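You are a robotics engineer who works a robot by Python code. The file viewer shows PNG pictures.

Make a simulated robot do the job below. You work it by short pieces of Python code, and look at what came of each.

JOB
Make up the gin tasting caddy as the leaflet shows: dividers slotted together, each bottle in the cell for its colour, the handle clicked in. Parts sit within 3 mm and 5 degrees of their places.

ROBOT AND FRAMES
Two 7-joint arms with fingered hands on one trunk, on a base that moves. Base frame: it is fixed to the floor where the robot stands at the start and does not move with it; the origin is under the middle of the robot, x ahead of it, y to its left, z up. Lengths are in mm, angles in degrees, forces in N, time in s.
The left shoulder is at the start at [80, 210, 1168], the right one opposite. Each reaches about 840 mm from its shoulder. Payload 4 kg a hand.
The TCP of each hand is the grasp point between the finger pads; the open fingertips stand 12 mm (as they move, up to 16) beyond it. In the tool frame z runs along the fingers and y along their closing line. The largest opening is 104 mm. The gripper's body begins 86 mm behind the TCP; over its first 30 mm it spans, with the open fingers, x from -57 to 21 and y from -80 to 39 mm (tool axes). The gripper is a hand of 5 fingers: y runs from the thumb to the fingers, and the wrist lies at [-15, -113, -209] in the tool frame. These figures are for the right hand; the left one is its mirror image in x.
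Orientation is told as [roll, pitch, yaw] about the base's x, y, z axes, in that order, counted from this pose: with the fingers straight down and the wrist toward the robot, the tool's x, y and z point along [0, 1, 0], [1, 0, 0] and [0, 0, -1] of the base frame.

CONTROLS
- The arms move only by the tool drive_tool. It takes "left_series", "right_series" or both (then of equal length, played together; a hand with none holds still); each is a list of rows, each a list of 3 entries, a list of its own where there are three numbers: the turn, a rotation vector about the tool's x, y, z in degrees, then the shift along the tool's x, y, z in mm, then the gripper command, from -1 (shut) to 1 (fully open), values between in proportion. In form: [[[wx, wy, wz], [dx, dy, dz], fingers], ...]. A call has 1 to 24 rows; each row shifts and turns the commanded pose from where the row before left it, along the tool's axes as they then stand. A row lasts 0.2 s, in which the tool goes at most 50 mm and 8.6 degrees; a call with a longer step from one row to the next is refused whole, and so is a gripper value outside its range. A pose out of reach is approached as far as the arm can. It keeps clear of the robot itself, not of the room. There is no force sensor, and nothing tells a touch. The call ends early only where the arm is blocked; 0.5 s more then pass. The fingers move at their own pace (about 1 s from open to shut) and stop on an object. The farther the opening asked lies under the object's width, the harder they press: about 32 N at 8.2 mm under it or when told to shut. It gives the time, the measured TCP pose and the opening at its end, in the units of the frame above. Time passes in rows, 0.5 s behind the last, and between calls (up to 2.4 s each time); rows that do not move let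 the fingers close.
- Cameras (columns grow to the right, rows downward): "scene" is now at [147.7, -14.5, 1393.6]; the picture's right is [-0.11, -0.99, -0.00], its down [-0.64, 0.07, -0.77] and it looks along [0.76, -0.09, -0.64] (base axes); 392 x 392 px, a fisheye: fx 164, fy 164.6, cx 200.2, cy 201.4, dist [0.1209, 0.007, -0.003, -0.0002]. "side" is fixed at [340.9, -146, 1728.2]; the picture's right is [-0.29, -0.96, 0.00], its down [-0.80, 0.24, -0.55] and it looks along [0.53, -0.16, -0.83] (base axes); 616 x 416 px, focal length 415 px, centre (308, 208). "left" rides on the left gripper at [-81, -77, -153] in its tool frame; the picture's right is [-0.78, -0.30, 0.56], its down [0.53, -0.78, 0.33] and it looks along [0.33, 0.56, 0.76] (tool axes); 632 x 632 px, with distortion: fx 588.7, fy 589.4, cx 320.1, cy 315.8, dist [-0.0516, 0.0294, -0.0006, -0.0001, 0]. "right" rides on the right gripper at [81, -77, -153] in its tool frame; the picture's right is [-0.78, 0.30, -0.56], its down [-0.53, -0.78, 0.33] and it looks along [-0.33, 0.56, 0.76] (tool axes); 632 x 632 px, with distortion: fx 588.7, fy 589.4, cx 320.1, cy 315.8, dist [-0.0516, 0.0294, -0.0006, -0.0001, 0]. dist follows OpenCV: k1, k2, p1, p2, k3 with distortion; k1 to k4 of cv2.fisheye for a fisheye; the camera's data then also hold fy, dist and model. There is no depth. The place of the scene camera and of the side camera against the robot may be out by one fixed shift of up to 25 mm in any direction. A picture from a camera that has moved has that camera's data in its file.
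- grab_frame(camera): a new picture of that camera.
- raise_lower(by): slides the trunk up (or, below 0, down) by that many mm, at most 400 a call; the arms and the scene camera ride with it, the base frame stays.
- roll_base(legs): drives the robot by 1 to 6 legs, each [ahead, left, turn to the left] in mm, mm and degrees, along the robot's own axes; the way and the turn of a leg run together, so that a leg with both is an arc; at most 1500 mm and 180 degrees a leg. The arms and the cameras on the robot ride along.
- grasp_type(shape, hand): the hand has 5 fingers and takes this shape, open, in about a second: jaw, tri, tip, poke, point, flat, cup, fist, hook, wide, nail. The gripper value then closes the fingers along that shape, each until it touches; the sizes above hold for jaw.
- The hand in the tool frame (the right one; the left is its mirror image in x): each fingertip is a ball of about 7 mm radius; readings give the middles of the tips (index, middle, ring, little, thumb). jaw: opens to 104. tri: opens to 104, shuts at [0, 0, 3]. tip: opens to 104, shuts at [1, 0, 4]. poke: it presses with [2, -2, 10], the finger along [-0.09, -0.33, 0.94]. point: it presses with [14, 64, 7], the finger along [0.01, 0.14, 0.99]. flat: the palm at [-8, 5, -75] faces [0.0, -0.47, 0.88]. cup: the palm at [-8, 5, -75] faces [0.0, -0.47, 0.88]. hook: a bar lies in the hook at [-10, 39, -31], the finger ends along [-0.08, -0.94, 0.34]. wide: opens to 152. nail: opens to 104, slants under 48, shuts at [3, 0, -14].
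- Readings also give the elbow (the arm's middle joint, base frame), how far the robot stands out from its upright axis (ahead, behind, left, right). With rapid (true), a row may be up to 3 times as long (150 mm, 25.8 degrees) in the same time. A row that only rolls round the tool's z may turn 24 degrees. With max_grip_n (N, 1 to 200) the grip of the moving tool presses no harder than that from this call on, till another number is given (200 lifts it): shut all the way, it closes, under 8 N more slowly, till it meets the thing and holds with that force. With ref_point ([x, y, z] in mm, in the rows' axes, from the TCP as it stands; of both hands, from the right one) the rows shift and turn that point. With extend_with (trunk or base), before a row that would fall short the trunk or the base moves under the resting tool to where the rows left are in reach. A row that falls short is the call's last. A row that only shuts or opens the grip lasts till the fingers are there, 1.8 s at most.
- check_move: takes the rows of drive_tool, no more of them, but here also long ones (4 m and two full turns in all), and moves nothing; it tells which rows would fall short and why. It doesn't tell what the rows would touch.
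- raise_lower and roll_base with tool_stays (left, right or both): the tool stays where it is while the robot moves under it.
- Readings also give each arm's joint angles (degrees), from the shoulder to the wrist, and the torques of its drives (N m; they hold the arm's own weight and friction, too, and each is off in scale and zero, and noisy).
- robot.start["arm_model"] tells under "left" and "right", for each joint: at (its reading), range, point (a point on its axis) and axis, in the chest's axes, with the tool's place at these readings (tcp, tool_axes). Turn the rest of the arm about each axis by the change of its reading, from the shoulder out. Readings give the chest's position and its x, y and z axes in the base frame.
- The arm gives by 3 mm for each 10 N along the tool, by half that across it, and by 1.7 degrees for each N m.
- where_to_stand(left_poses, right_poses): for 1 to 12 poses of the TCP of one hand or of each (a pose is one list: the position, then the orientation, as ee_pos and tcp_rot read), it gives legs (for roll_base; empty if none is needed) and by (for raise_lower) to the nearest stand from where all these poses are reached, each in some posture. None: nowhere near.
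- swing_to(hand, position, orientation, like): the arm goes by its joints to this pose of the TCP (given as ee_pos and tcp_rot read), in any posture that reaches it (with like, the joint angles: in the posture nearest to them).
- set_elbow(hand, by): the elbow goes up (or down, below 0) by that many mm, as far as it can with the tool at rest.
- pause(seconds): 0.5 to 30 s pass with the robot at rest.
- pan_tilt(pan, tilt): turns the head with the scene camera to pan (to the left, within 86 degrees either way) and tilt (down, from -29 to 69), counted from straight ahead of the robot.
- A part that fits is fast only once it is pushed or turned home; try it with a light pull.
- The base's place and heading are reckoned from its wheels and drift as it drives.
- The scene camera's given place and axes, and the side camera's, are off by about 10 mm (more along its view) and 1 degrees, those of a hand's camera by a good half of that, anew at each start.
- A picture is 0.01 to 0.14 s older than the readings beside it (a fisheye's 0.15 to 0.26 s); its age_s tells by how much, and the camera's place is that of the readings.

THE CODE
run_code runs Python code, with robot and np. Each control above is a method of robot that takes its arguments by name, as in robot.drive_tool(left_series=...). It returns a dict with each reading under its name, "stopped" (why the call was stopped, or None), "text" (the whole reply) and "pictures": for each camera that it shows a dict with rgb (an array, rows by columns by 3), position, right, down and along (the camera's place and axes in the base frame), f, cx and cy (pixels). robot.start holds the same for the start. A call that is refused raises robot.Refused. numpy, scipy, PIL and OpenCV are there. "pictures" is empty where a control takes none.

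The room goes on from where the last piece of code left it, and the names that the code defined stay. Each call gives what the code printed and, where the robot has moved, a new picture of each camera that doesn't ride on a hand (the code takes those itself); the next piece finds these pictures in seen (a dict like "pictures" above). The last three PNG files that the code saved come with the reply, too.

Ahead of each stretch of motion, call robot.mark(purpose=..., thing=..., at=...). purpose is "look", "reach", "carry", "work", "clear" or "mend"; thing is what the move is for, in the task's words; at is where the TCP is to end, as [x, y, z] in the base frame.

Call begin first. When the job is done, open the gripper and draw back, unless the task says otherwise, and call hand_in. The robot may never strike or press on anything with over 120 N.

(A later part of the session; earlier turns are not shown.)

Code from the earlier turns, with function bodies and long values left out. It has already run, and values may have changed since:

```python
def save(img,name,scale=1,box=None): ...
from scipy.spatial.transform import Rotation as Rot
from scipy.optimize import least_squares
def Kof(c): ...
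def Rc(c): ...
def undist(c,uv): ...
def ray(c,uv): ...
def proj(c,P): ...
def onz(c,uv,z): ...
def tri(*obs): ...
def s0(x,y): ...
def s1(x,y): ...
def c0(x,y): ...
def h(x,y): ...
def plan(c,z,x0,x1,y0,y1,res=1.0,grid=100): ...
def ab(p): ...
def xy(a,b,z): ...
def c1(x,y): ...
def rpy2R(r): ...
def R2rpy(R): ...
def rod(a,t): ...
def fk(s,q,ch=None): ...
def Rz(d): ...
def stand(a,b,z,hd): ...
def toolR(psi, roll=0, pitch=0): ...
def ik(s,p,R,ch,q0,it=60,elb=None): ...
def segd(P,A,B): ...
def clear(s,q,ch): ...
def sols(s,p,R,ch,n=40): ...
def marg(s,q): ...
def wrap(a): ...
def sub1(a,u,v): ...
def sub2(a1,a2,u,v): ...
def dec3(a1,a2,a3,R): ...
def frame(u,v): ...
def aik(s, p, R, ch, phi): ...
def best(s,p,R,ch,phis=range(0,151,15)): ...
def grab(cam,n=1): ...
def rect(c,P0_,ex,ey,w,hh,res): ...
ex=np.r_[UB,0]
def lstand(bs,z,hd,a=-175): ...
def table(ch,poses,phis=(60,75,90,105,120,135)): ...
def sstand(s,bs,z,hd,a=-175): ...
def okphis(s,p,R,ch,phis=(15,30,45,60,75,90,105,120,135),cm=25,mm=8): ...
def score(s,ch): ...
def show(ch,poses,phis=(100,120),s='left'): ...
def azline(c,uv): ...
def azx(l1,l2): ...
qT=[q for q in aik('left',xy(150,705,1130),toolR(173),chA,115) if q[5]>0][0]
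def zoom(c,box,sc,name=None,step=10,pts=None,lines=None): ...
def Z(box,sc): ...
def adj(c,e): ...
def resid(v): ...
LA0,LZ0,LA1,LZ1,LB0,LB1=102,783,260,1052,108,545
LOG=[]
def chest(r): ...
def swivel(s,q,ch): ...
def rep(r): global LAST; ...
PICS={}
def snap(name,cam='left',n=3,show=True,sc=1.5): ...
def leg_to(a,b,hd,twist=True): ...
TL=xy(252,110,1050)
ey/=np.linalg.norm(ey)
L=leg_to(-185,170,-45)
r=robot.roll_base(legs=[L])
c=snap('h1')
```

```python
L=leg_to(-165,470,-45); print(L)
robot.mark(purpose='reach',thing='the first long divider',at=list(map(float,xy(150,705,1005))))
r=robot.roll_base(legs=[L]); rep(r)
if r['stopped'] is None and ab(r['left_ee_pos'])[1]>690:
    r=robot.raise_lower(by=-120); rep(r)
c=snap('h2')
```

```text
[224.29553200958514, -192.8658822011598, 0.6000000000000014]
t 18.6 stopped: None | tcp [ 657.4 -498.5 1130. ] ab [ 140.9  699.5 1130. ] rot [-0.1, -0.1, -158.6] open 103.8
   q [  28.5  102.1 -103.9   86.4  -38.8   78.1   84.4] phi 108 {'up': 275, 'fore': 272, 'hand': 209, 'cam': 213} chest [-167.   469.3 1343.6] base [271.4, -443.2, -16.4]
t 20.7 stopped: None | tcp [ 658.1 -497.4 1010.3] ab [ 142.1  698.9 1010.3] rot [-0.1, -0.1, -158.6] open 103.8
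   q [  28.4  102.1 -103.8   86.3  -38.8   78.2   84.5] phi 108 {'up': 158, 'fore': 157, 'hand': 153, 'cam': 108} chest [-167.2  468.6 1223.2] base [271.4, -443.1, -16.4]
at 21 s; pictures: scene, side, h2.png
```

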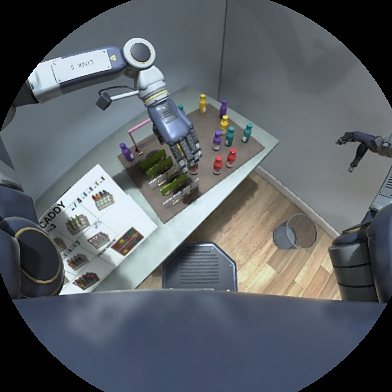

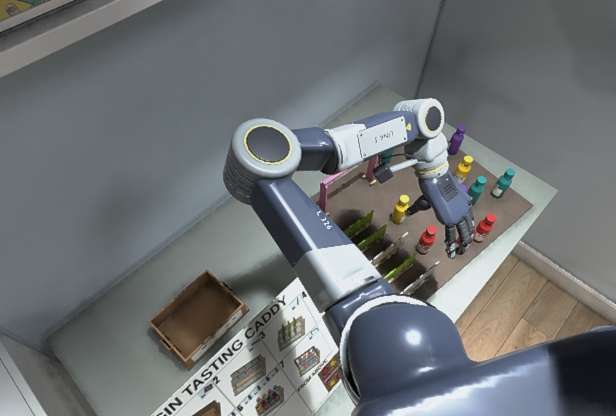

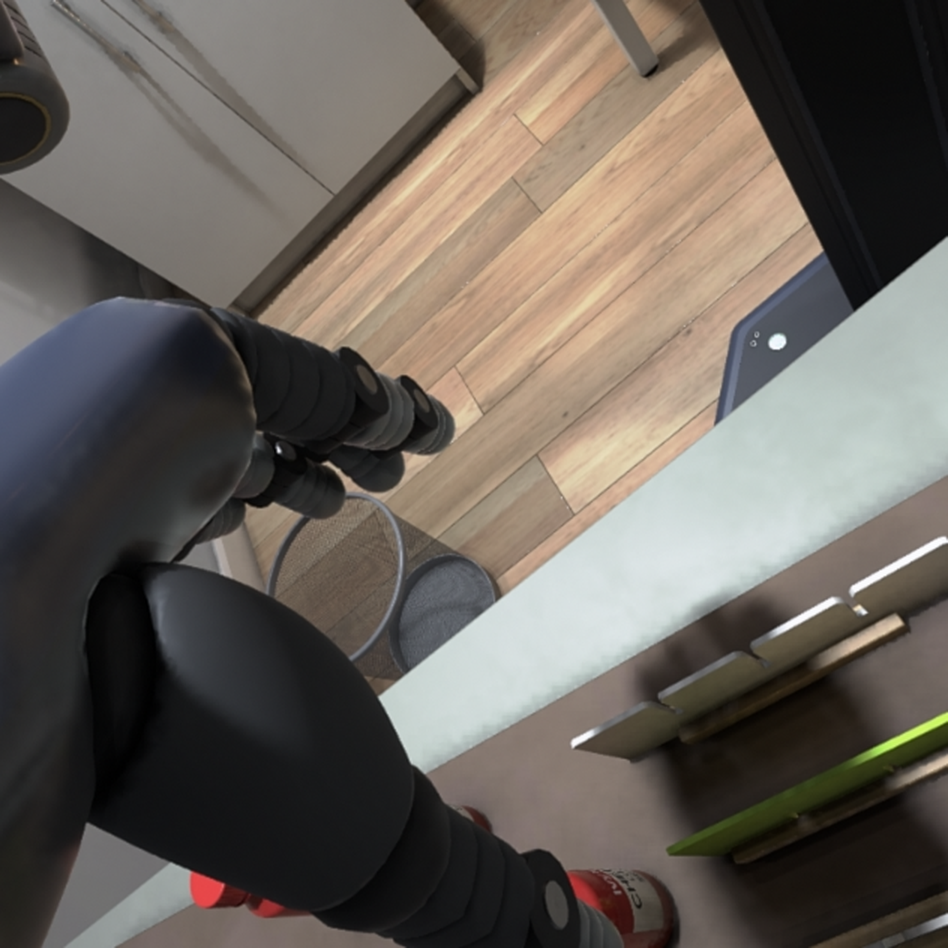

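```python
def pose(r=None):
    r=r or LAST; return np.array(r['left_ee_pos'],float),rpy2R(r['left_tcp_rot'])
def gcmd(mm): return float(np.clip(mm/104*2-1,-1,1))
from scipy.spatial.transform import Slerp
def path(wps,vmax=40,wmax=7.5,blend=0,start=None,ease=True):
    """wps: (p,R,grip) list. Returns poses per row along a corner-rounded path."""
    p0,R0_=start if start is not None else pose()
    P=[p0]+[np.array(w[0],float) for w in wps]; RR=[R0_]+[w[1] for w in wps]; G=[wps[0][2]]+[w[2] for w in wps]
    V=[(w[3] if len(w)>3 else vmax) for w in wps]
    T=[0]
    for i in range(len(wps)):
        d=np.linalg.norm(P[i+1]-P[i]); a=np.degrees(Rot.from_matrix(RR[i].T@RR[i+1]).magnitude())
        T.append(T[-1]+max(d/V[i],a/wmax,1e-3))
    T=np.array(T); n=int(np.ceil(T[-1]+(1 if ease and T[-1]>2 else 0)-1e-6)); n=max(n,1)
    st_=np.ones(n)
    if ease and n>2: st_[0]=st_[-1]=0.5
    ts=np.cumsum(st_)/st_.sum()*T[-1]; ts[-1]=T[-1]
    sl=Slerp(T,Rot.from_matrix(RR)); P=np.array(P); out=[]
    at=lambda t:np.array([np.interp(t,T,P[:,k]) for k in range(3)])
    for t in ts:
        bw=min(blend,t,T[-1]-t); p=np.mean([at(t+u*bw) for u in np.linspace(-1,1,7)],0)
        i=min(np.searchsorted(T,t-1e-9),len(wps)); out.append((p,sl([min(t,T[-1])]).as_matrix()[0],G[max(i,1)]))
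    return out
def rows(PS,start=None):
    p,R=start if start is not None else pose(); out=[]
    for p2,R2,g in PS:
        out.append([[float(x) for x in np.degrees(Rot.from_matrix(R.T@R2).as_rotvec())],[float(x) for x in R.T@(p2-p)],float(g)]); p,R=p2,R2
    return out
def go(wps,tail=0,dry=False,**kw):
    dk={k:kw.pop(k) for k in ('max_grip_n',) if k in kw}
    PS=path(wps,**kw); rw=rows(PS)+[[[0,0,0],[0,0,0],float(wps[-1][2])]]*tail
    assert len(rw)<=24,len(rw)
    if dry: print(len(rw),'rows;',robot.check_move(left_series=rw)['text'].split('\n')[0]); return PS
    q0=LAST['left_joint angles']; p0=pose(); r=robot.drive_tool(left_series=rw,**dk); rep(r); MOVES.append((q0,p0,PS,LAST))
    p,R=pose(); print('   rows',len(rw),'err',p-wps[-1][0],np.round(np.degrees(Rot.from_matrix(R@wps[-1][1].T).as_rotvec()),2)); return r
MOVES=[]
zoom(PICS['h2'],(360,330,632,632),4,'a.png')
```

```text
at 21 s; pictures: a.png
```

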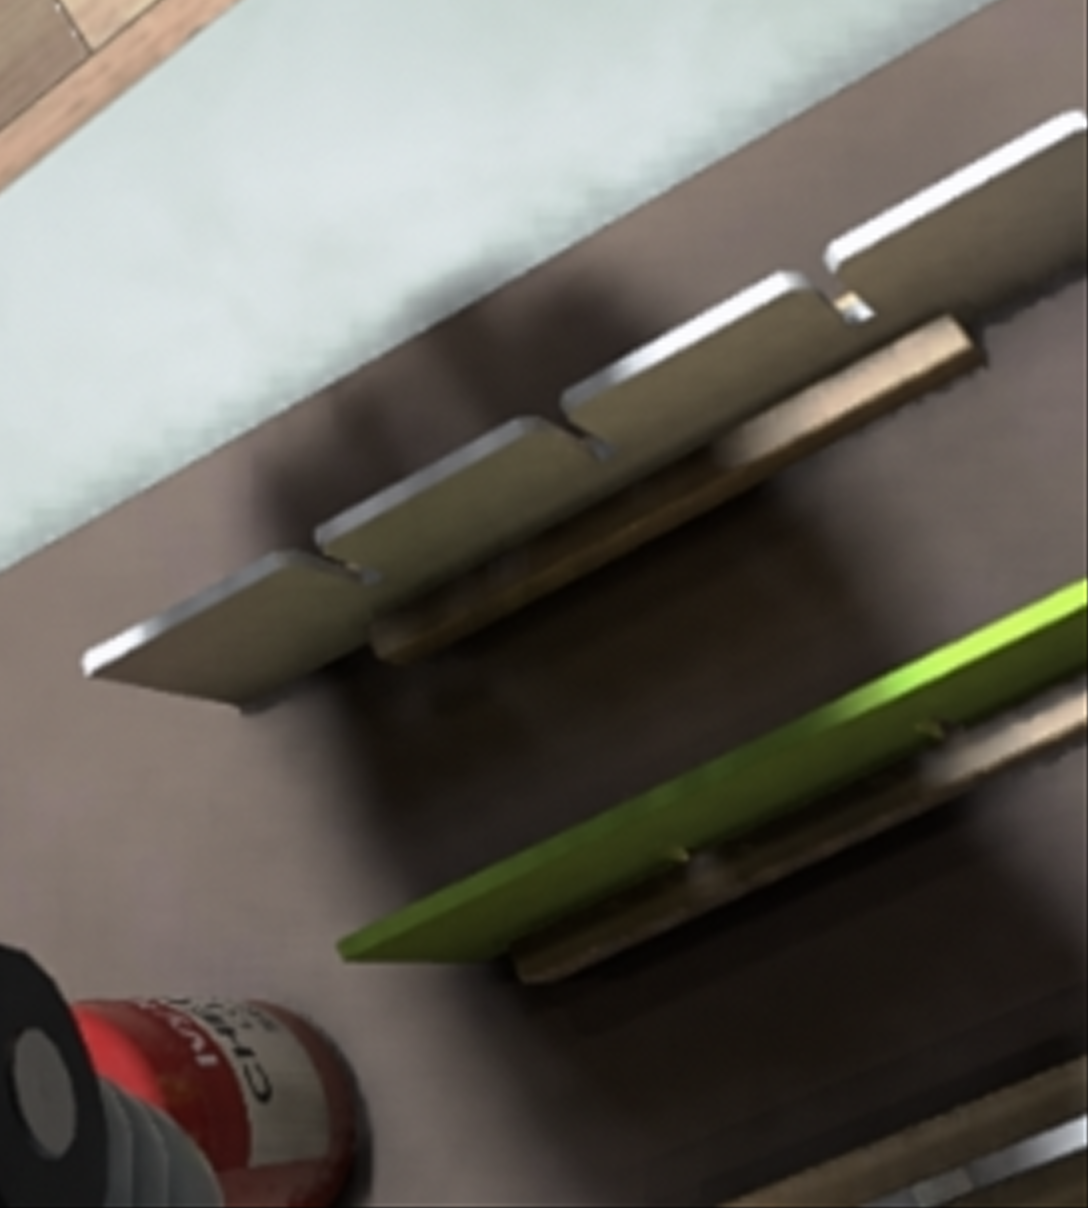

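```python
c=PICS['h2']; z_=Z((360,330),4)
for z in (835,845,855):
    A=onz(c,z_(85,667),z); B=onz(c,z_(1078,118),z); print(z,ab(A),ab(B),np.linalg.norm(A-B),np.degrees(np.arctan2(*(ab(B)-ab(A))[[0,1]]*[1,-1])), 'green',ab(onz(c,z_(342,952),z)))
print([ab(onz(c,z_(243,710),z)) for z in (780,790)])
PS=go([(xy(120,690,905),toolR(173.5),gcmd(26))],dry=True)
show(chest(LAST),[('pre',xy(120,690,905),toolR(173.5)),('pick',xy(120,690,832),toolR(173.5))],(95,105,115))
```

```text
835 [107.5 762.9 835. ] [127.2 603.2 835. ] 160.85380150826649 7.0030096090146134 green [161.6 748.5 835. ]
845 [111.2 758.8 845. ] [130.2 604.  845. ] 155.9586766906077 7.003009609014619 green [163.6 744.9 845. ]
855 [114.9 754.7 855. ] [133.3 604.8 855. ] 151.063551872949 7.003009609014599 green [165.6 741.2 855. ]
[array([109.6, 763.2, 780. ]), array([112.7, 759.7, 790. ])]
4 rows; every row is in reach
pre      95 [  29.   82. -104.   87.] [[121.0, -73.0, -92.0], [-59.0, 73.0, 88.0]] {'up': 83, 'fore': 55, 'hand': 129, 'cam': 54}
pre      105 [  27.   89. -111.   87.] [[130.0, -67.0, -96.0], [-50.0, 67.0, 84.0]] {'up': 112, 'fore': 73, 'hand': 129, 'cam': 54}
pre      115 [  24.   95. -119.   87.] [[139.0, -62.0, -101.0], [-41.0, 62.0, 79.0]] {'up': 138, 'fore': 89, 'hand': 129, 'cam': 54}
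pick     95 [  27.   74. -110.   80.] [[117.0, -68.0, -98.0], [-63.0, 68.0, 82.0]] {'up': 49, 'fore': 6, 'hand': 117, 'cam': 40}
pick     105 [  24.   80. -117.   80.] [[126.0, -63.0, -101.0], [-54.0, 63.0, 79.0]] {'up': 77, 'fore': 25, 'hand': 117, 'cam': 40}
pick     115 [  21.   86. -124.   80.] [[136.0, -58.0, -106.0], [-44.0, 58.0, 74.0]] {'up': 103, 'fore': 43, 'hand': 117, 'cam': 40}
at 21 s; pictures: scene, side
```

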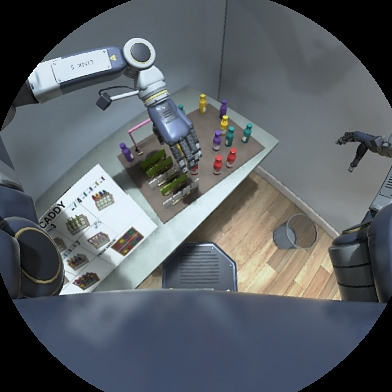

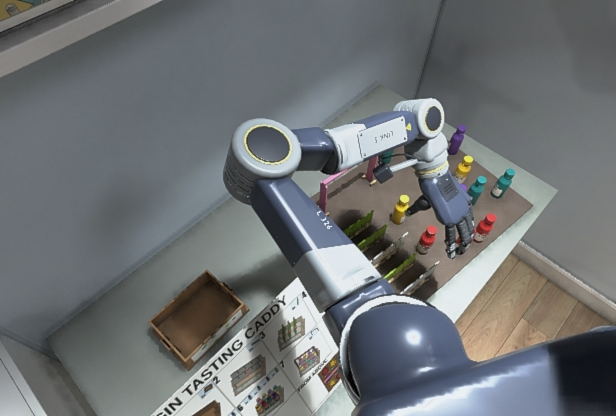

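```python
robot.mark(purpose='reach',thing='the first long divider',at=list(map(float,xy(120,686,832))))
r=go([(xy(120,686,905),toolR(173),gcmd(26))],vmax=35)
print(r['left_fingertips'])
c=snap('h3')
```

```text
t 22.7 stopped: None | tcp [ 630.  -497.7  906.2] ab [117.4 685.5 906.2] rot [-0.2, -0.1, -158.0] open 28.0
   q [  26.6   91.1 -113.8   88.7  -47.4   65.4   82.7] phi 108 {'up': 121, 'fore': 77, 'hand': 125, 'cam': 51} chest [-167.1  468.8 1223.1] base [271.4, -443.1, -16.4]
   rows 5 err [-2.5 -0.9  1.2] [ 0.1  0.2 -0. ]
[[-5.9, 20.2, 5.2], [10.4, 20.4, 3.6], [26.7, 21.5, 0.2], [42.6, 23.4, -12.0], [0.0, -21.3, 3.0]]
at 23 s; pictures: scene, side, h3.png
```

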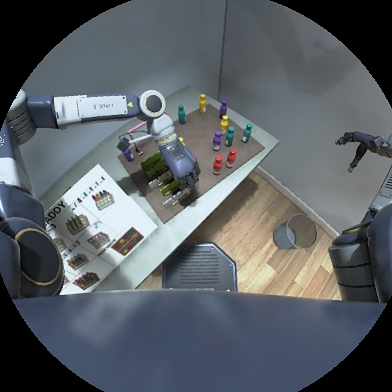

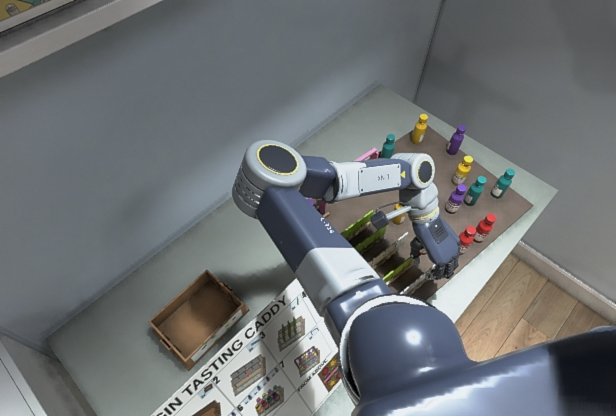

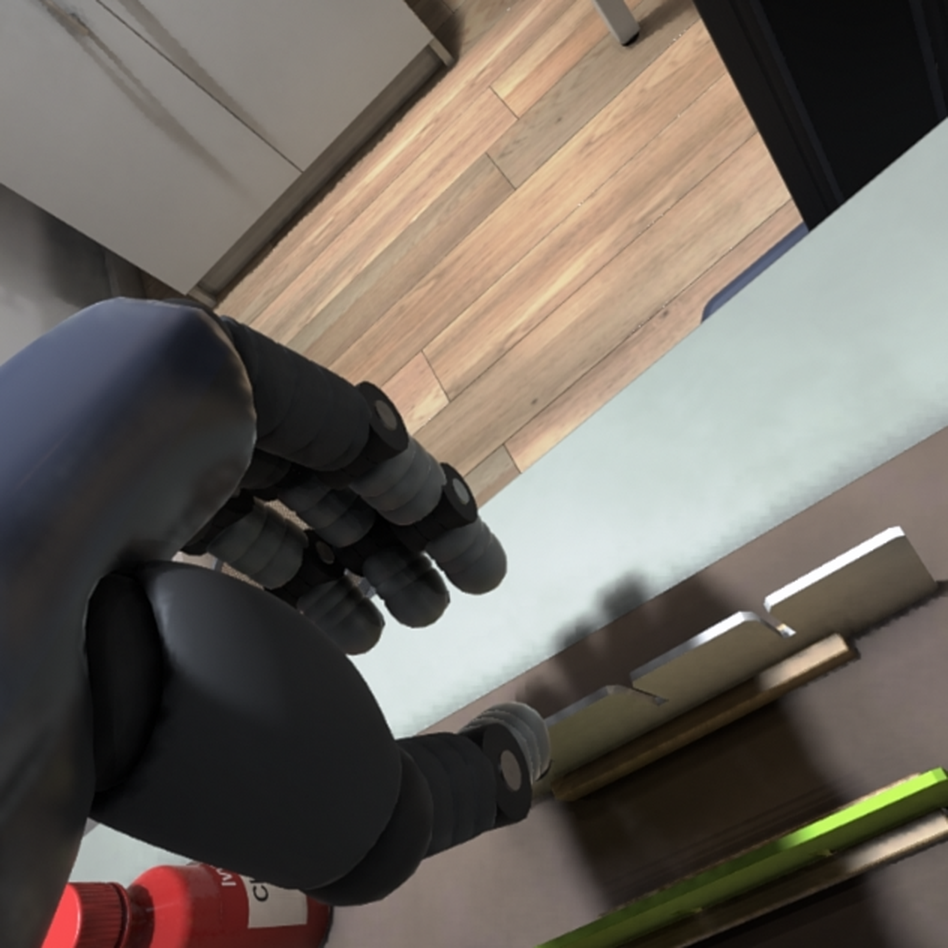

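```python
def sphere_outline(c,P,rad,n=40):
    o=np.array(c['position']); d=P-o; D=np.linalg.norm(d); d/=D; u=np.cross(d,[0.3,0.2,1]); u/=np.linalg.norm(u); v=np.cross(d,u)
    k=rad*np.sqrt(1-(rad/D)**2); t=np.linspace(0,2*np.pi,n)
    return proj(c,P-d*rad*rad/D+k*(np.cos(t)[:,None]*u+np.sin(t)[:,None]*v))
def tips(c):
    p,R=pose(c['read']); return [p+R@np.array(t) for t in c['read']['left_fingertips']]
c=PICS['h3']; p,R=pose(c['read']); print(np.round(R.T@(c['position']-p),2)); print(np.round(R.T@Rc(c),4).tolist())
c_=PICS['h2']; p,R=pose(c_['read']); print(np.round(R.T@(c_['position']-p),2)); print(np.round(R.T@Rc(c_),4).tolist())
zoom(c,(190,290,400,560),4,'a.png',lines=[sphere_outline(c,t,7) for t in tips(c)])
zoom(c,(350,330,632,600),4,'b.png')
```

```text
[ -81.   -76.8 -153.2]
[[-0.776, 0.5353, 0.3336], [-0.2963, -0.7762, 0.5565], [0.5568, 0.333, 0.761]]
[ -81.   -76.  -153.3]
[[-0.7761, 0.5344, 0.3347], [-0.2961, -0.7775, 0.5548], [0.5567, 0.3315, 0.7617]]
at 23 s; pictures: a.png, b.png
```

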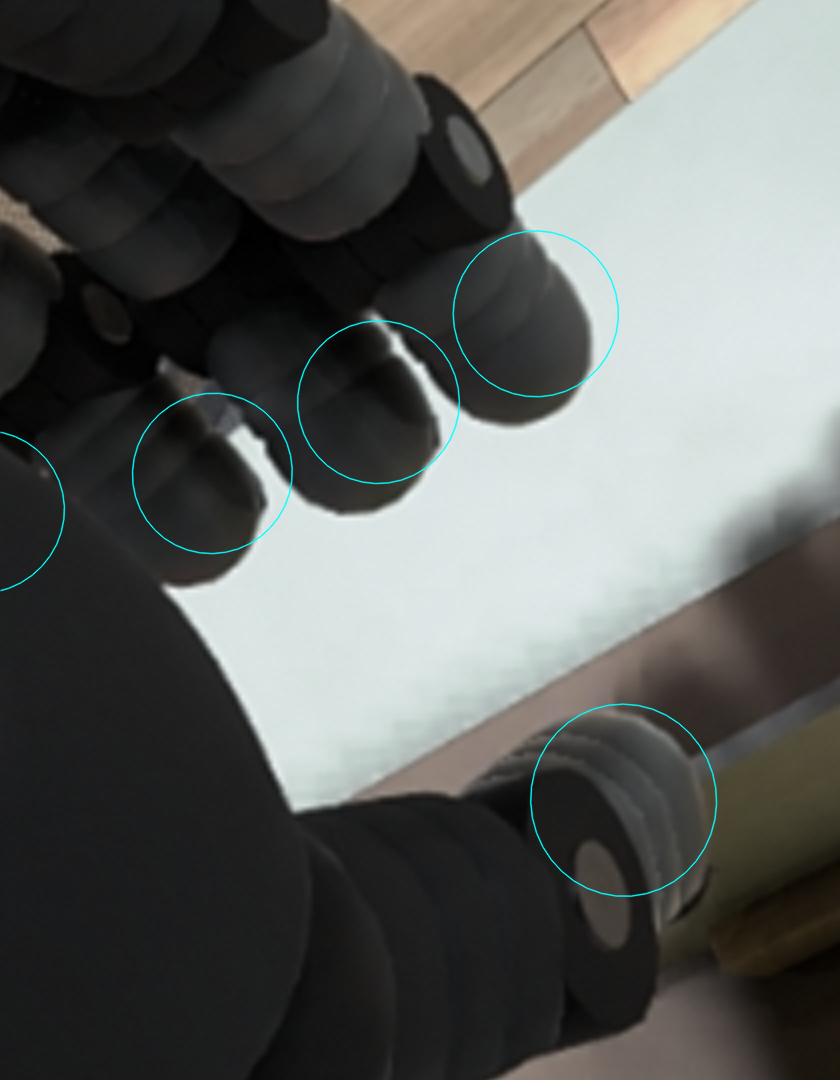

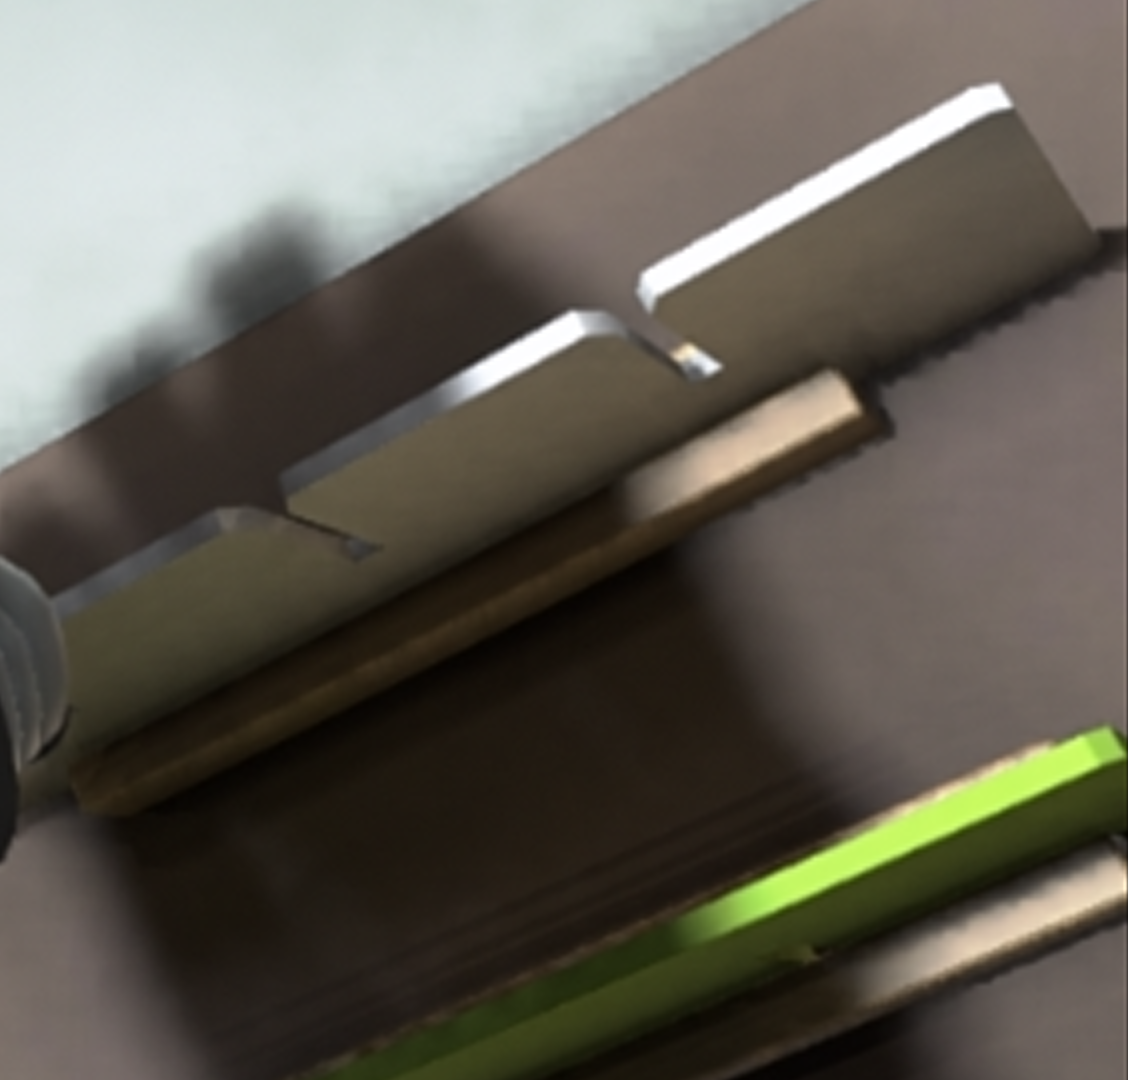

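```python
c=PICS['h2']
zoom(c,(180,230,330,370),7,'a.png',lines=[sphere_outline(c,t,7) for t in tips(c)])
zoom(PICS['h2'],(480,340,632,470),7,'b.png')
zoom(PICS['h3'],(410,340,632,490),6,'c.png')
```

```text
at 23 s; pictures: a.png, b.png, c.png
```

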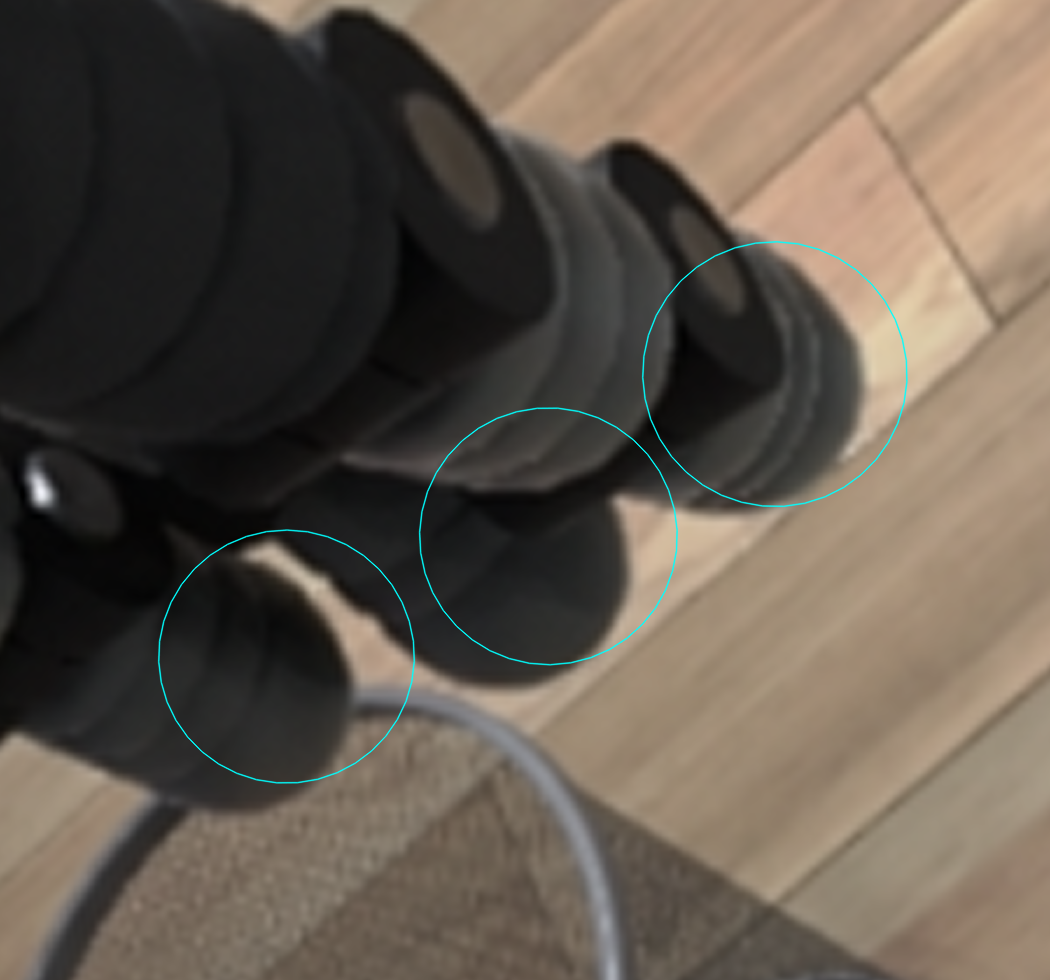

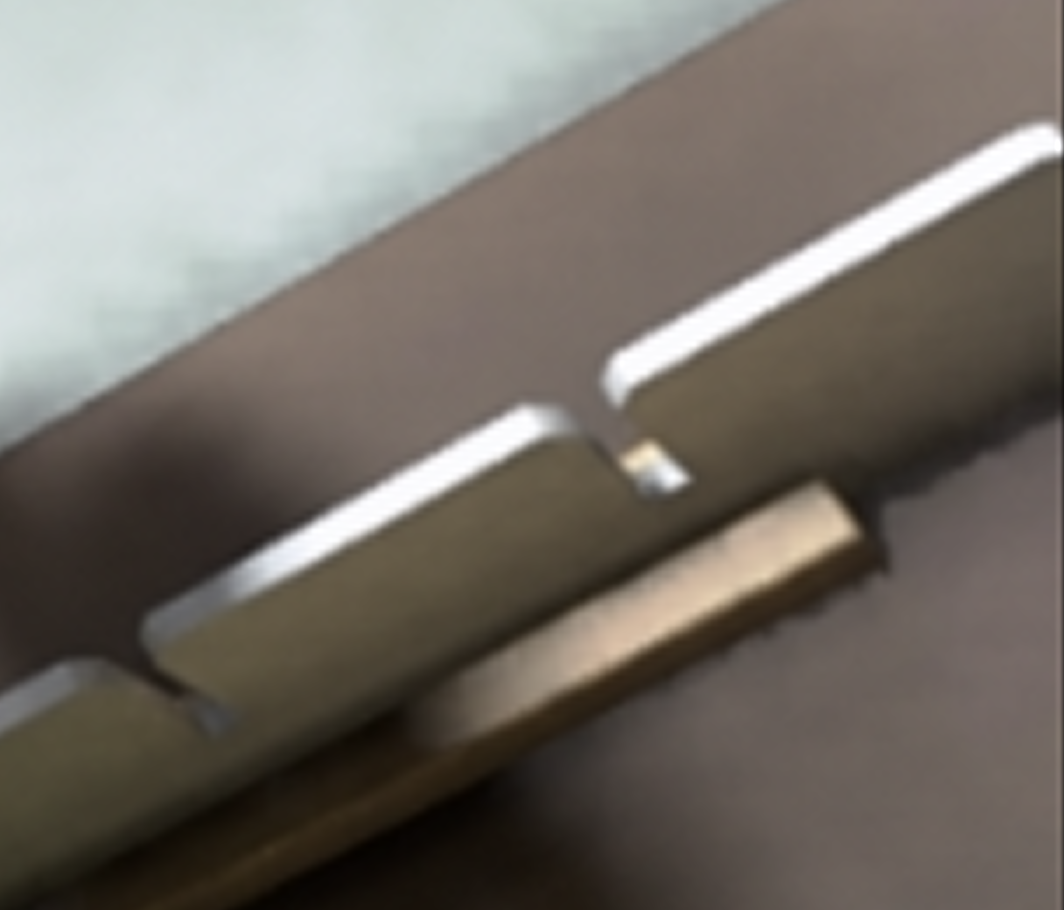

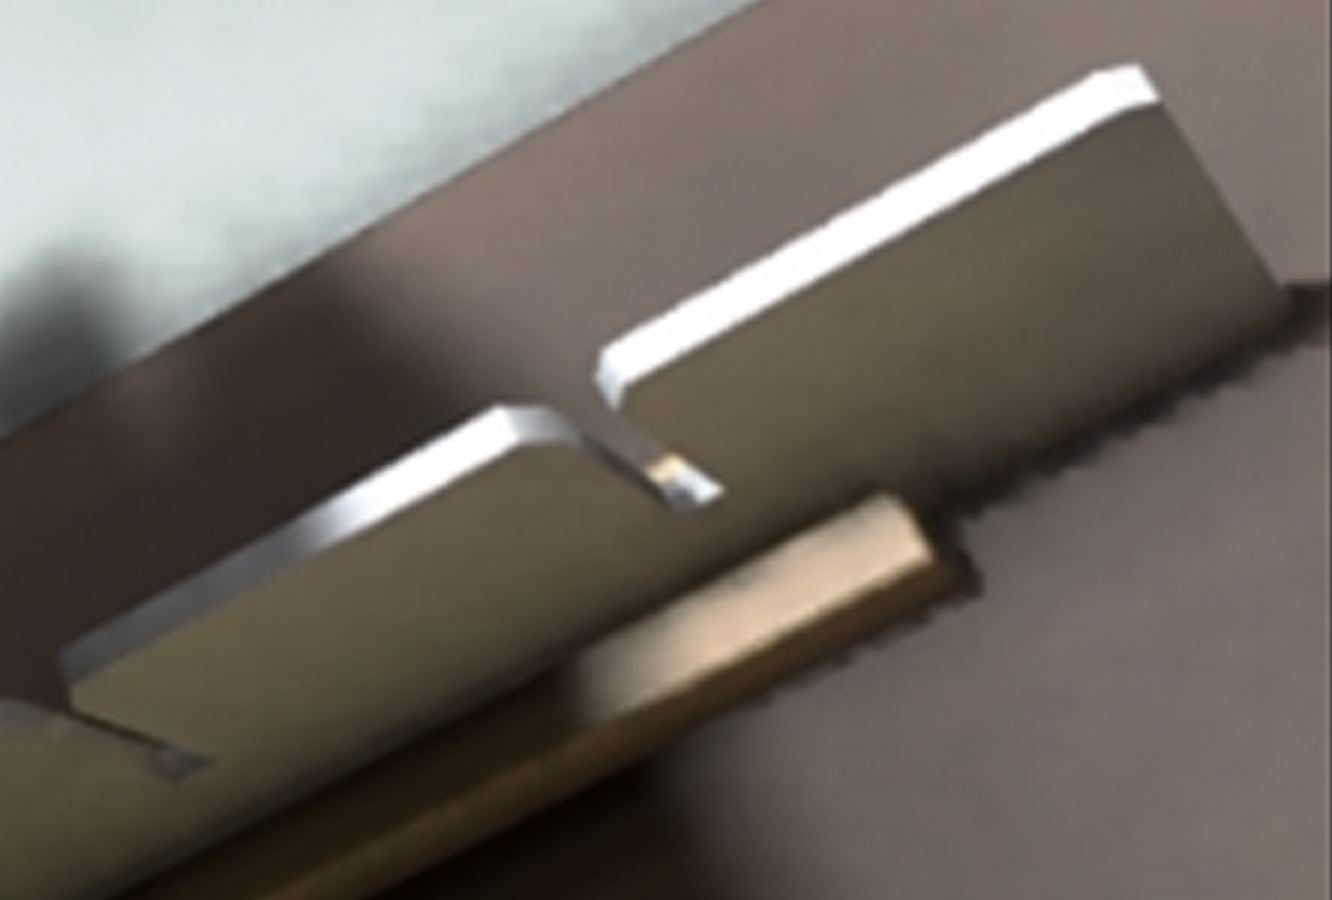

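```python
def ba(points,tipobs,extra=None,x0={},E_init=None,verbose=True,npos=.4,nrot=.12):
    """points: name -> [(pic, uv)], returns mount error and 3D points"""
    pn=list(points); pics=sorted({o[0] for v in points.values() for o in v}|{t[0] for t in tipobs})
    X0=np.array([x0[n] if n in x0 else tri(*[(PICS[c],uv) for c,uv in points[n]])[0] for n in pn])
    def f(v):
        E=v[:6]; N=v[6:6+6*len(pics)].reshape(-1,6); X=dict(zip(pn,v[6+6*len(pics):].reshape(-1,3))); r=[]
        for k,pc in enumerate(pics):
            L=[(X[n],uv) for n in pn for cc,uv in points[n] if cc==pc]
            if L: r+=list(((proj(adj(PICS[pc],E+N[k]),[l[0] for l in L])-np.array([l[1] for l in L]))/.5).ravel())
        for pc,i,uv in tipobs: r+=list((proj(adj(PICS[pc],E),tips(PICS[pc])[i])[0]-uv)/2.5)
        r+=list(E/np.array([3,3,4,.4,.4,.4]))+list((N/np.array([npos]*3+[nrot]*3)).ravel())
        if extra: r+=list(extra(X))
        return np.array(r)
    s=least_squares(f,np.r_[np.zeros(6) if E_init is None else E_init,np.zeros(6*len(pics)),X0.ravel()],loss='soft_l1')
    sd=np.sqrt(np.diag(np.linalg.pinv(s.jac.T@s.jac)))
    if verbose: print('mount',np.round(s.x[:6],2).tolist(),'sd',np.round(sd[:6],2).tolist(),'cost',round(s.cost,1))
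    return s.x[:6],dict(zip(pn,s.x[6+6*len(pics):].reshape(-1,3)))
zt3=Z((190,290),4); zt2=Z((180,230),7); zA=Z((480,340),7); zB=Z((410,340),6); zC=Z((360,330),4); zD=Z((350,330),4)
TIPOBS=[('h3',0,zt3(509,343)),('h3',1,zt3(355,433)),('h3',2,zt3(186,506)),('h2',1,zt2(502,559)),('h2',2,zt2(226,686))]
PT={'t1':[('h2',zA(1020,124)),('h3',zB(1100,69))],'t2':[('h2',zA(612,356)),('h3',zB(601,349))],'t3':[('h2',zA(523,402)),('h3',zB(500,405))],'t4':[('h2',zA(146,614)),('h3',zB(60,651))],'t5':[('h2',zA(70,658)),('h3',zD(222,507))],
's1':[('h2',zA(693,483)),('h3',zB(725,491))],'s2':[('h2',zA(238,719)),('h3',zB(210,762))],'r1':[('h2',zA(864,535)),('h3',zB(933,556))],'r2':[('h2',zA(823,480)),('h3',zB(890,491))],'r3':[('h2',zA(886,570)),('h3',zB(979,590))],
't0':[('h2',zC(82,657))],'b0':[('h2',zC(243,710))],'b1':[('h3',zB(1290,306))]}
def ex1(X):
    zz=np.array([X[n][2] for n in X if n[0]=='t']); return list((zz-zz.mean())/.2)+[(X['s1'][2]-X['s2'][2])/.2,(X['r1'][2]-X['r2'][2])/.2,(X['b0'][2]-X['r3'][2])/.5,(X['b1'][2]-X['r3'][2])/.5]
EM,X=ba(PT,TIPOBS,ex1,x0={'t0':xy(110,760,840),'b0':xy(110,760,780),'b1':xy(130,600,780)})
for n in X: print(n,ab(X[n]))
```

```text
mount [2.24, -1.79, 4.27, 0.02, -0.07, 0.05] sd [1.28, 1.32, 4.07, 0.32, 0.33, 0.36] cost 3.7
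t1 [125.6 604.  843.7]
t2 [121.6 636.7 843.8]
t3 [120.6 643.8 843.7]
t4 [116.7 676.2 843.8]
t5 [116.  683.1 843.7]
s1 [124.  638.9 815.1]
s2 [118.5 679.4 815. ]
r1 [131.9 631.4 803.3]
r2 [126.6 631.1 803.3]
r3 [128.4 632.2 776.1]
t0 [106.9 756.7 843.8]
b0 [105.7 762.7 776.1]
b1 [124.3 602.  776.1]
at 23 s; pictures: none, as the robot has not moved
```

```python
G1=xy(116.9,688,830)
r=go([(G1,toolR(173),gcmd(26))],vmax=25)
c=snap('h4')
```

```text
t 24.1 stopped: None | tcp [ 633.3 -498.7  827.9] ab [119.8 688.  827.9] rot [0.3, -0.1, -158.0] open 27.7
   q [  23.7   81.5 -119.5   80.8  -51.7   60.7   76.8] phi 108 {'up': 83, 'fore': 28, 'hand': 114, 'cam': 37} chest [-167.1  468.9 1223.2] base [271.4, -443.1, -16.4]
   rows 5 err [ 2.5  1.4 -2.1] [-0.3 -0.   0. ]
at 24 s; pictures: scene, side, h4.png
```

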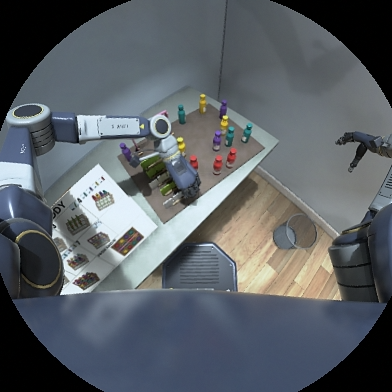

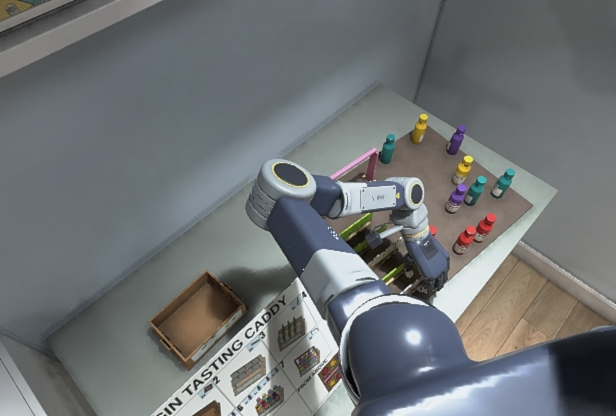

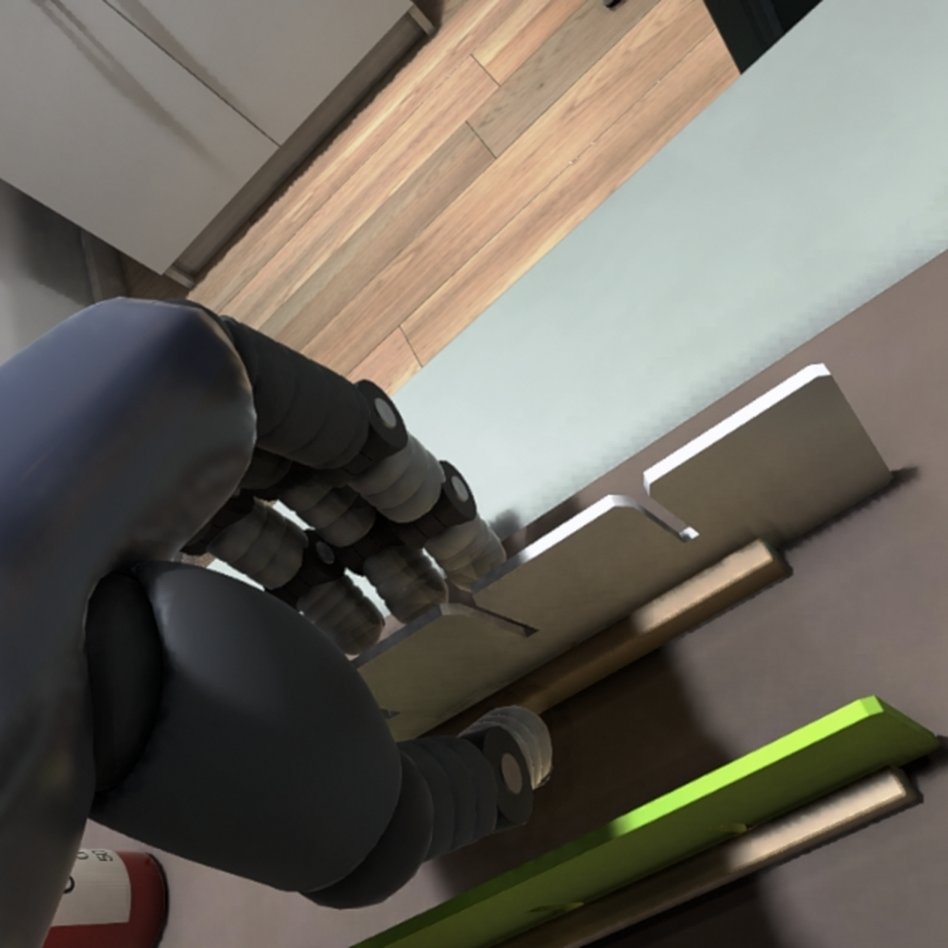

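```python
zoom(PICS['h4'],(270,230,632,520),3.5,'a.png')
for r_ in LOG[-4:]:
    p,R,_,_=fk('left',r_['left_joint angles'],chest(r_)); print(np.array(r_['left_ee_pos'])-p,np.round(np.degrees(Rot.from_matrix(pose(r_)[1]@R.T).as_rotvec()),2))
```

```text
[ 1.4 -1.9 -0.8] [0.1 0.1 0.1]
[ 2.5 -0.6 -0.9] [0.1 0.1 0.1]
[ 1.4 -1.5 -0.1] [ 0.1 -0.   0. ]
[ 0.5  0.1 -1.1] [0.1 0.2 0.1]
at 24 s; pictures: a.png
```

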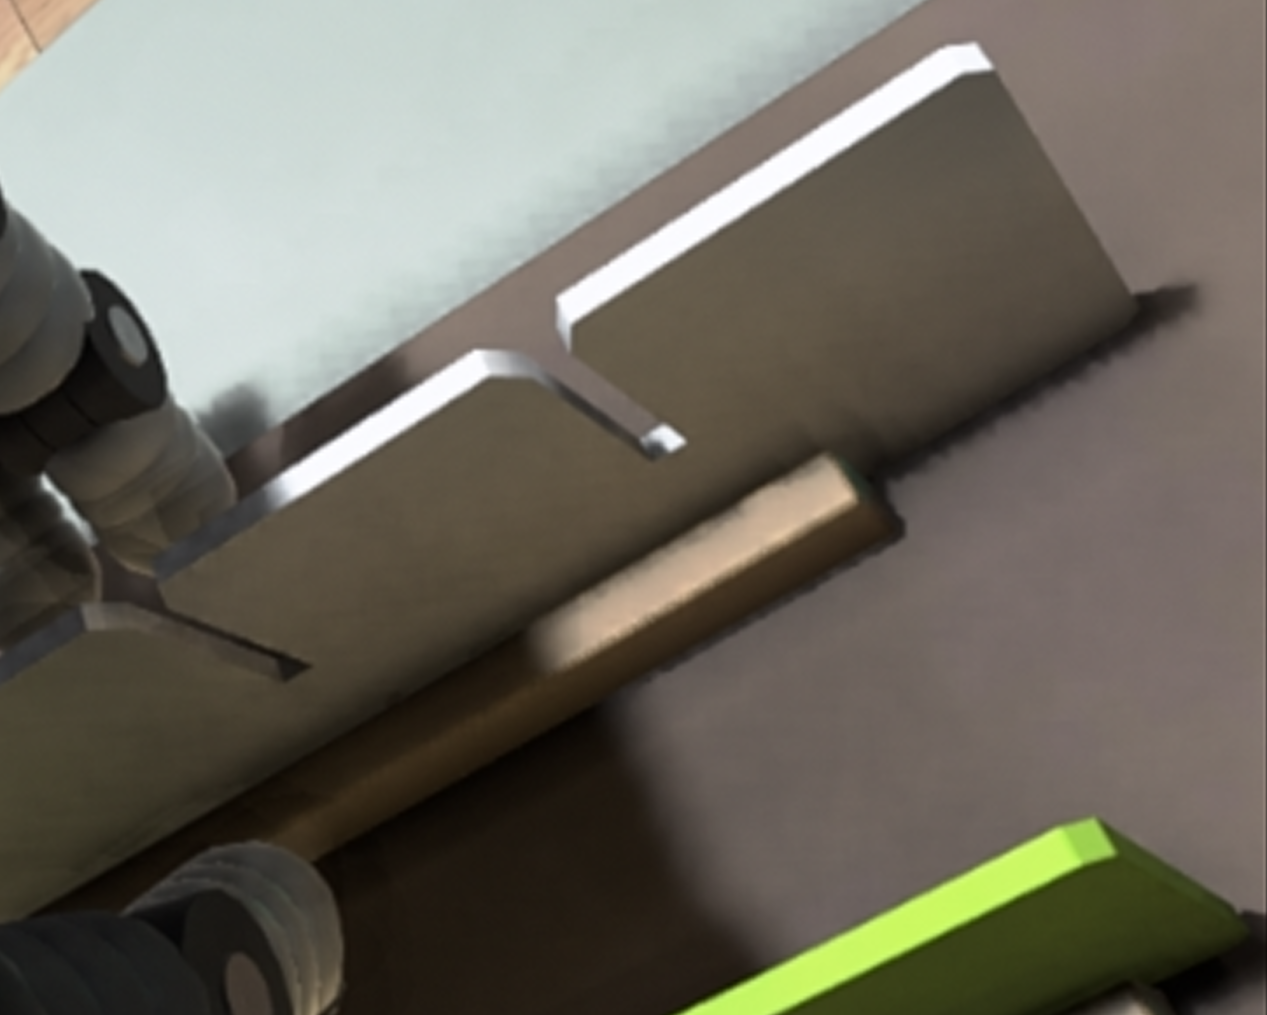

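```python
zE=Z((270,230),3.5)
for n,uv in {'t1':(944,46),'t2':(556,299),'t3':(474,349),'t4':(157,553),'t5':(82,605),'s1':(687,444),'s2':(315,666),'r1':(858,500),'r2':(828,452),'r3':(904,531),'b1':(1140,305)}.items(): PT[n].append(('h4',zE(*uv)))
PT['n1']=[('h4',zE(960,76)),('h3',zB(1120,110))]; PT['e1']=[('h4',zE(994,70)),('h3',zB(1161,102))]
PT['g1']=[('h4',zE(1057,826)),('h3',zD(1083,735))]; PT['g2']=[('h4',zE(1079,868)),('h3',zD(1101,768))]
def ex1(X):
    zz=np.array([X[n][2] for n in X if n[0] in 'tn']); return list((zz-zz.mean())/.2)+[(X['s1'][2]-X['s2'][2])/.2,(X['r1'][2]-X['r2'][2])/.2,(X['b0'][2]-X['b1'][2])/.5,(X['g1'][2]-X['g2'][2])/.2]
EM,X=ba(PT,TIPOBS,ex1,x0={'t0':xy(110,760,840),'b0':xy(110,760,780)},npos=.7)
p,R=pose()
for n in X: print(n,ab(X[n]),R.T@(X[n]-p))
```

```text
mount [2.13, -2.16, 4.18, -0.09, -0.03, 0.13] sd [1.11, 1.32, 4.03, 0.32, 0.28, 0.36] cost 18.3
t1 [125.9 603.9 843.1] [-84.2   4.2 -15.6]
t2 [121.9 636.8 843.1] [-51.1   4.1 -15.4]
t3 [120.9 644.  843.1] [-43.7   4.3 -15.4]
t4 [116.8 676.1 843. ] [-11.4   4.4 -15.2]
t5 [116.3 683.5 843.1] [ -4.    4.  -15.3]
s1 [124.1 639.1 814. ] [-49.2   1.6  13.7]
s2 [118.7 679.4 814. ] [-8.5  2.  13.9]
r1 [131.8 631.6 800.5] [-57.6  -5.1  27.1]
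r2 [126.5 631.2 800.4] [-57.4   0.2  27.2]
r3 [131.9 631.3 787.7] [-58.   -5.2  39.9]
t0 [107.  757.  843.1] [ 70.1   4.2 -14.8]
b0 [110.7 757.6 790.4] [70.   0.5 37.9]
b1 [128.9 602.4 790.4] [-86.3   1.3  37.1]
n1 [128.6 604.5 843.1] [-83.9   1.4 -15.6]
e1 [129.1 602.5 841.6] [-86.    1.1 -14.2]
g1 [173.7 630.  845.2] [-64.1 -46.5 -17.7]
g2 [176.4 630.5 845.2] [-63.9 -49.1 -17.7]
at 24 s; pictures: none, as the robot has not moved
```

```python
p,R=pose()
r=go([(p+R@np.array([0,2.6,0]),R,gcmd(12))])
r=robot.drive_tool(left_series=[[[0,0,0],[0,0,0],-1]],max_grip_n=25); rep(r); print(r['left_fingertips'])
c=snap('h5')
```

```text
t 24.8 stopped: None | tcp [ 630.7 -499.3  827.2] ab [117.2 687.3 827.2] rot [0.3, 0.0, -158.0] open 17.5
   q [  23.6   81.4 -119.6   81.2  -51.8   60.3   77.3] phi 108 {'up': 82, 'fore': 27, 'hand': 114, 'cam': 37} chest [-167.2  468.8 1223.1] base [271.4, -443.1, -16.4]
   rows 1 err [-0.2  0.4 -0.7] [ 0.  -0.1  0. ]
t 26.5 stopped: None | tcp [ 630.3 -499.4  827.2] ab [116.8 687.2 827.2] rot [0.3, -0.1, -158.4] open 0.1
   q [  23.5   81.4 -119.6   81.1  -51.8   60.5   77. ] phi 108 {'up': 83, 'fore': 27, 'hand': 114, 'cam': 37} chest [-167.4  468.9 1223.2] base [271.4, -443.1, -16.4]
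[[-3.7, 4.2, 2.4], [11.2, 3.7, 4.2], [26.7, 4.3, 0.0], [43.6, 3.3, -11.5], [0.7, -8.3, 3.0]]
at 26 s; pictures: scene, side, h5.png
```

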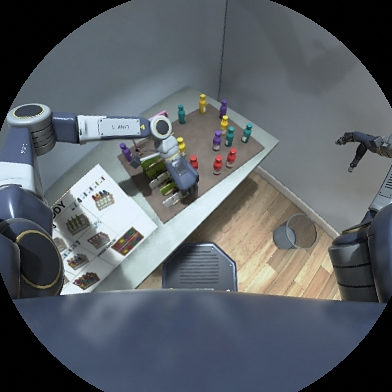

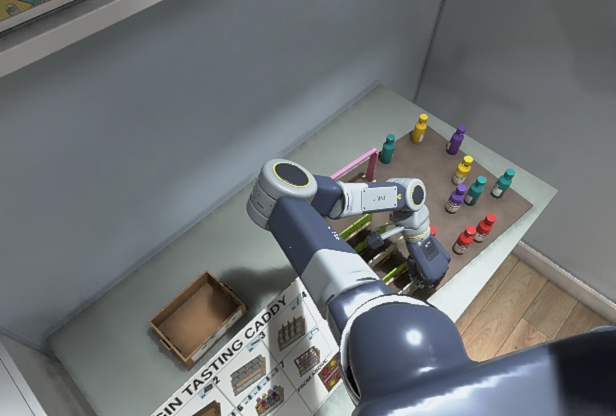

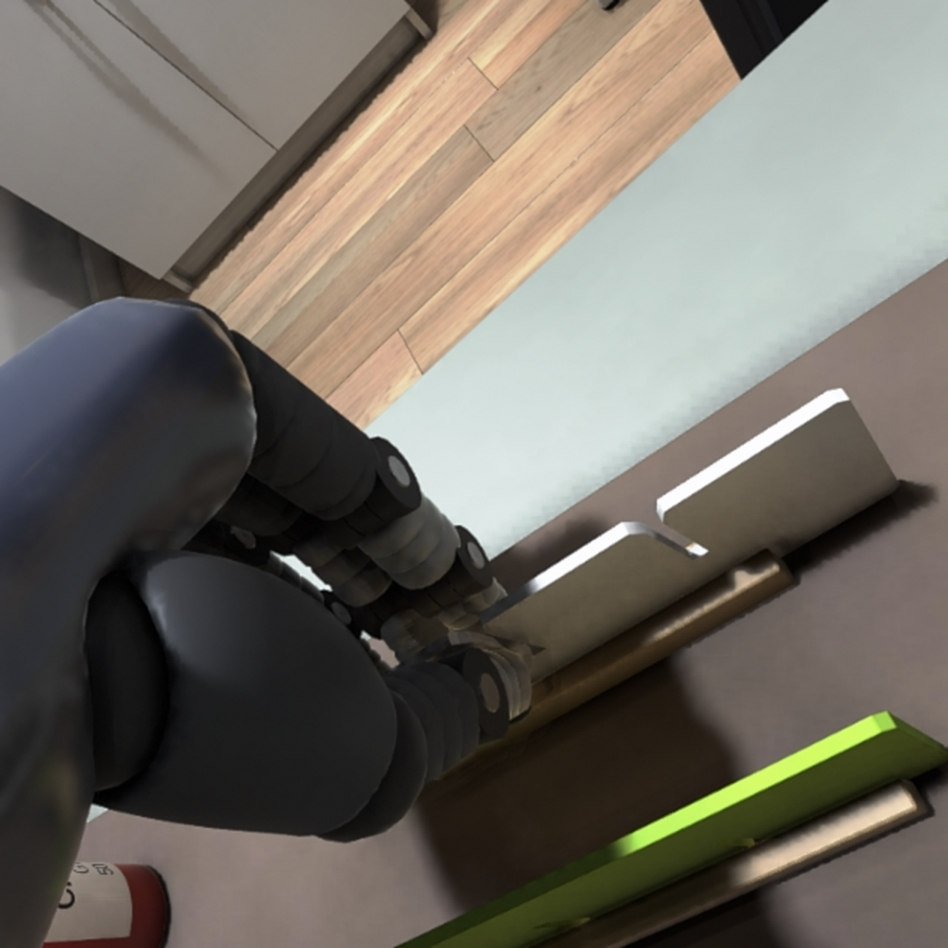

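```python
robot.mark(purpose='carry',thing='the first long divider',at=list(map(float,xy(435,295,840))))
p,R=pose()
r=go([(p+[0,0,22],toolR(173),-1,8),(xy(130,684,925),toolR(174),-1,28)])
print(r['left_fingertips'])
c=snap('h6')
```

```text
t 28.4 stopped: None | tcp [ 639.8 -489.9  926.5] ab [129.7 683.5 926.5] rot [-0.1, 0.4, -156.9] open 0.1
   q [  28.7   94.2 -112.2   89.6  -45.5   67.2   83.2] phi 109 {'up': 132, 'fore': 93, 'hand': 122, 'cam': 50} chest [-167.1  468.5 1223.1] base [271.4, -443.1, -16.4]
   rows 7 err [-0.5  0.3  1.5] [ 0.2 -0.3  0.1]
[[-2.6, 5.8, 3.9], [12.7, 2.7, 2.8], [27.3, 0.1, -0.7], [43.6, 1.3, -12.0], [-0.7, -4.2, 2.0]]
at 28 s; pictures: scene, side, h6.png
```

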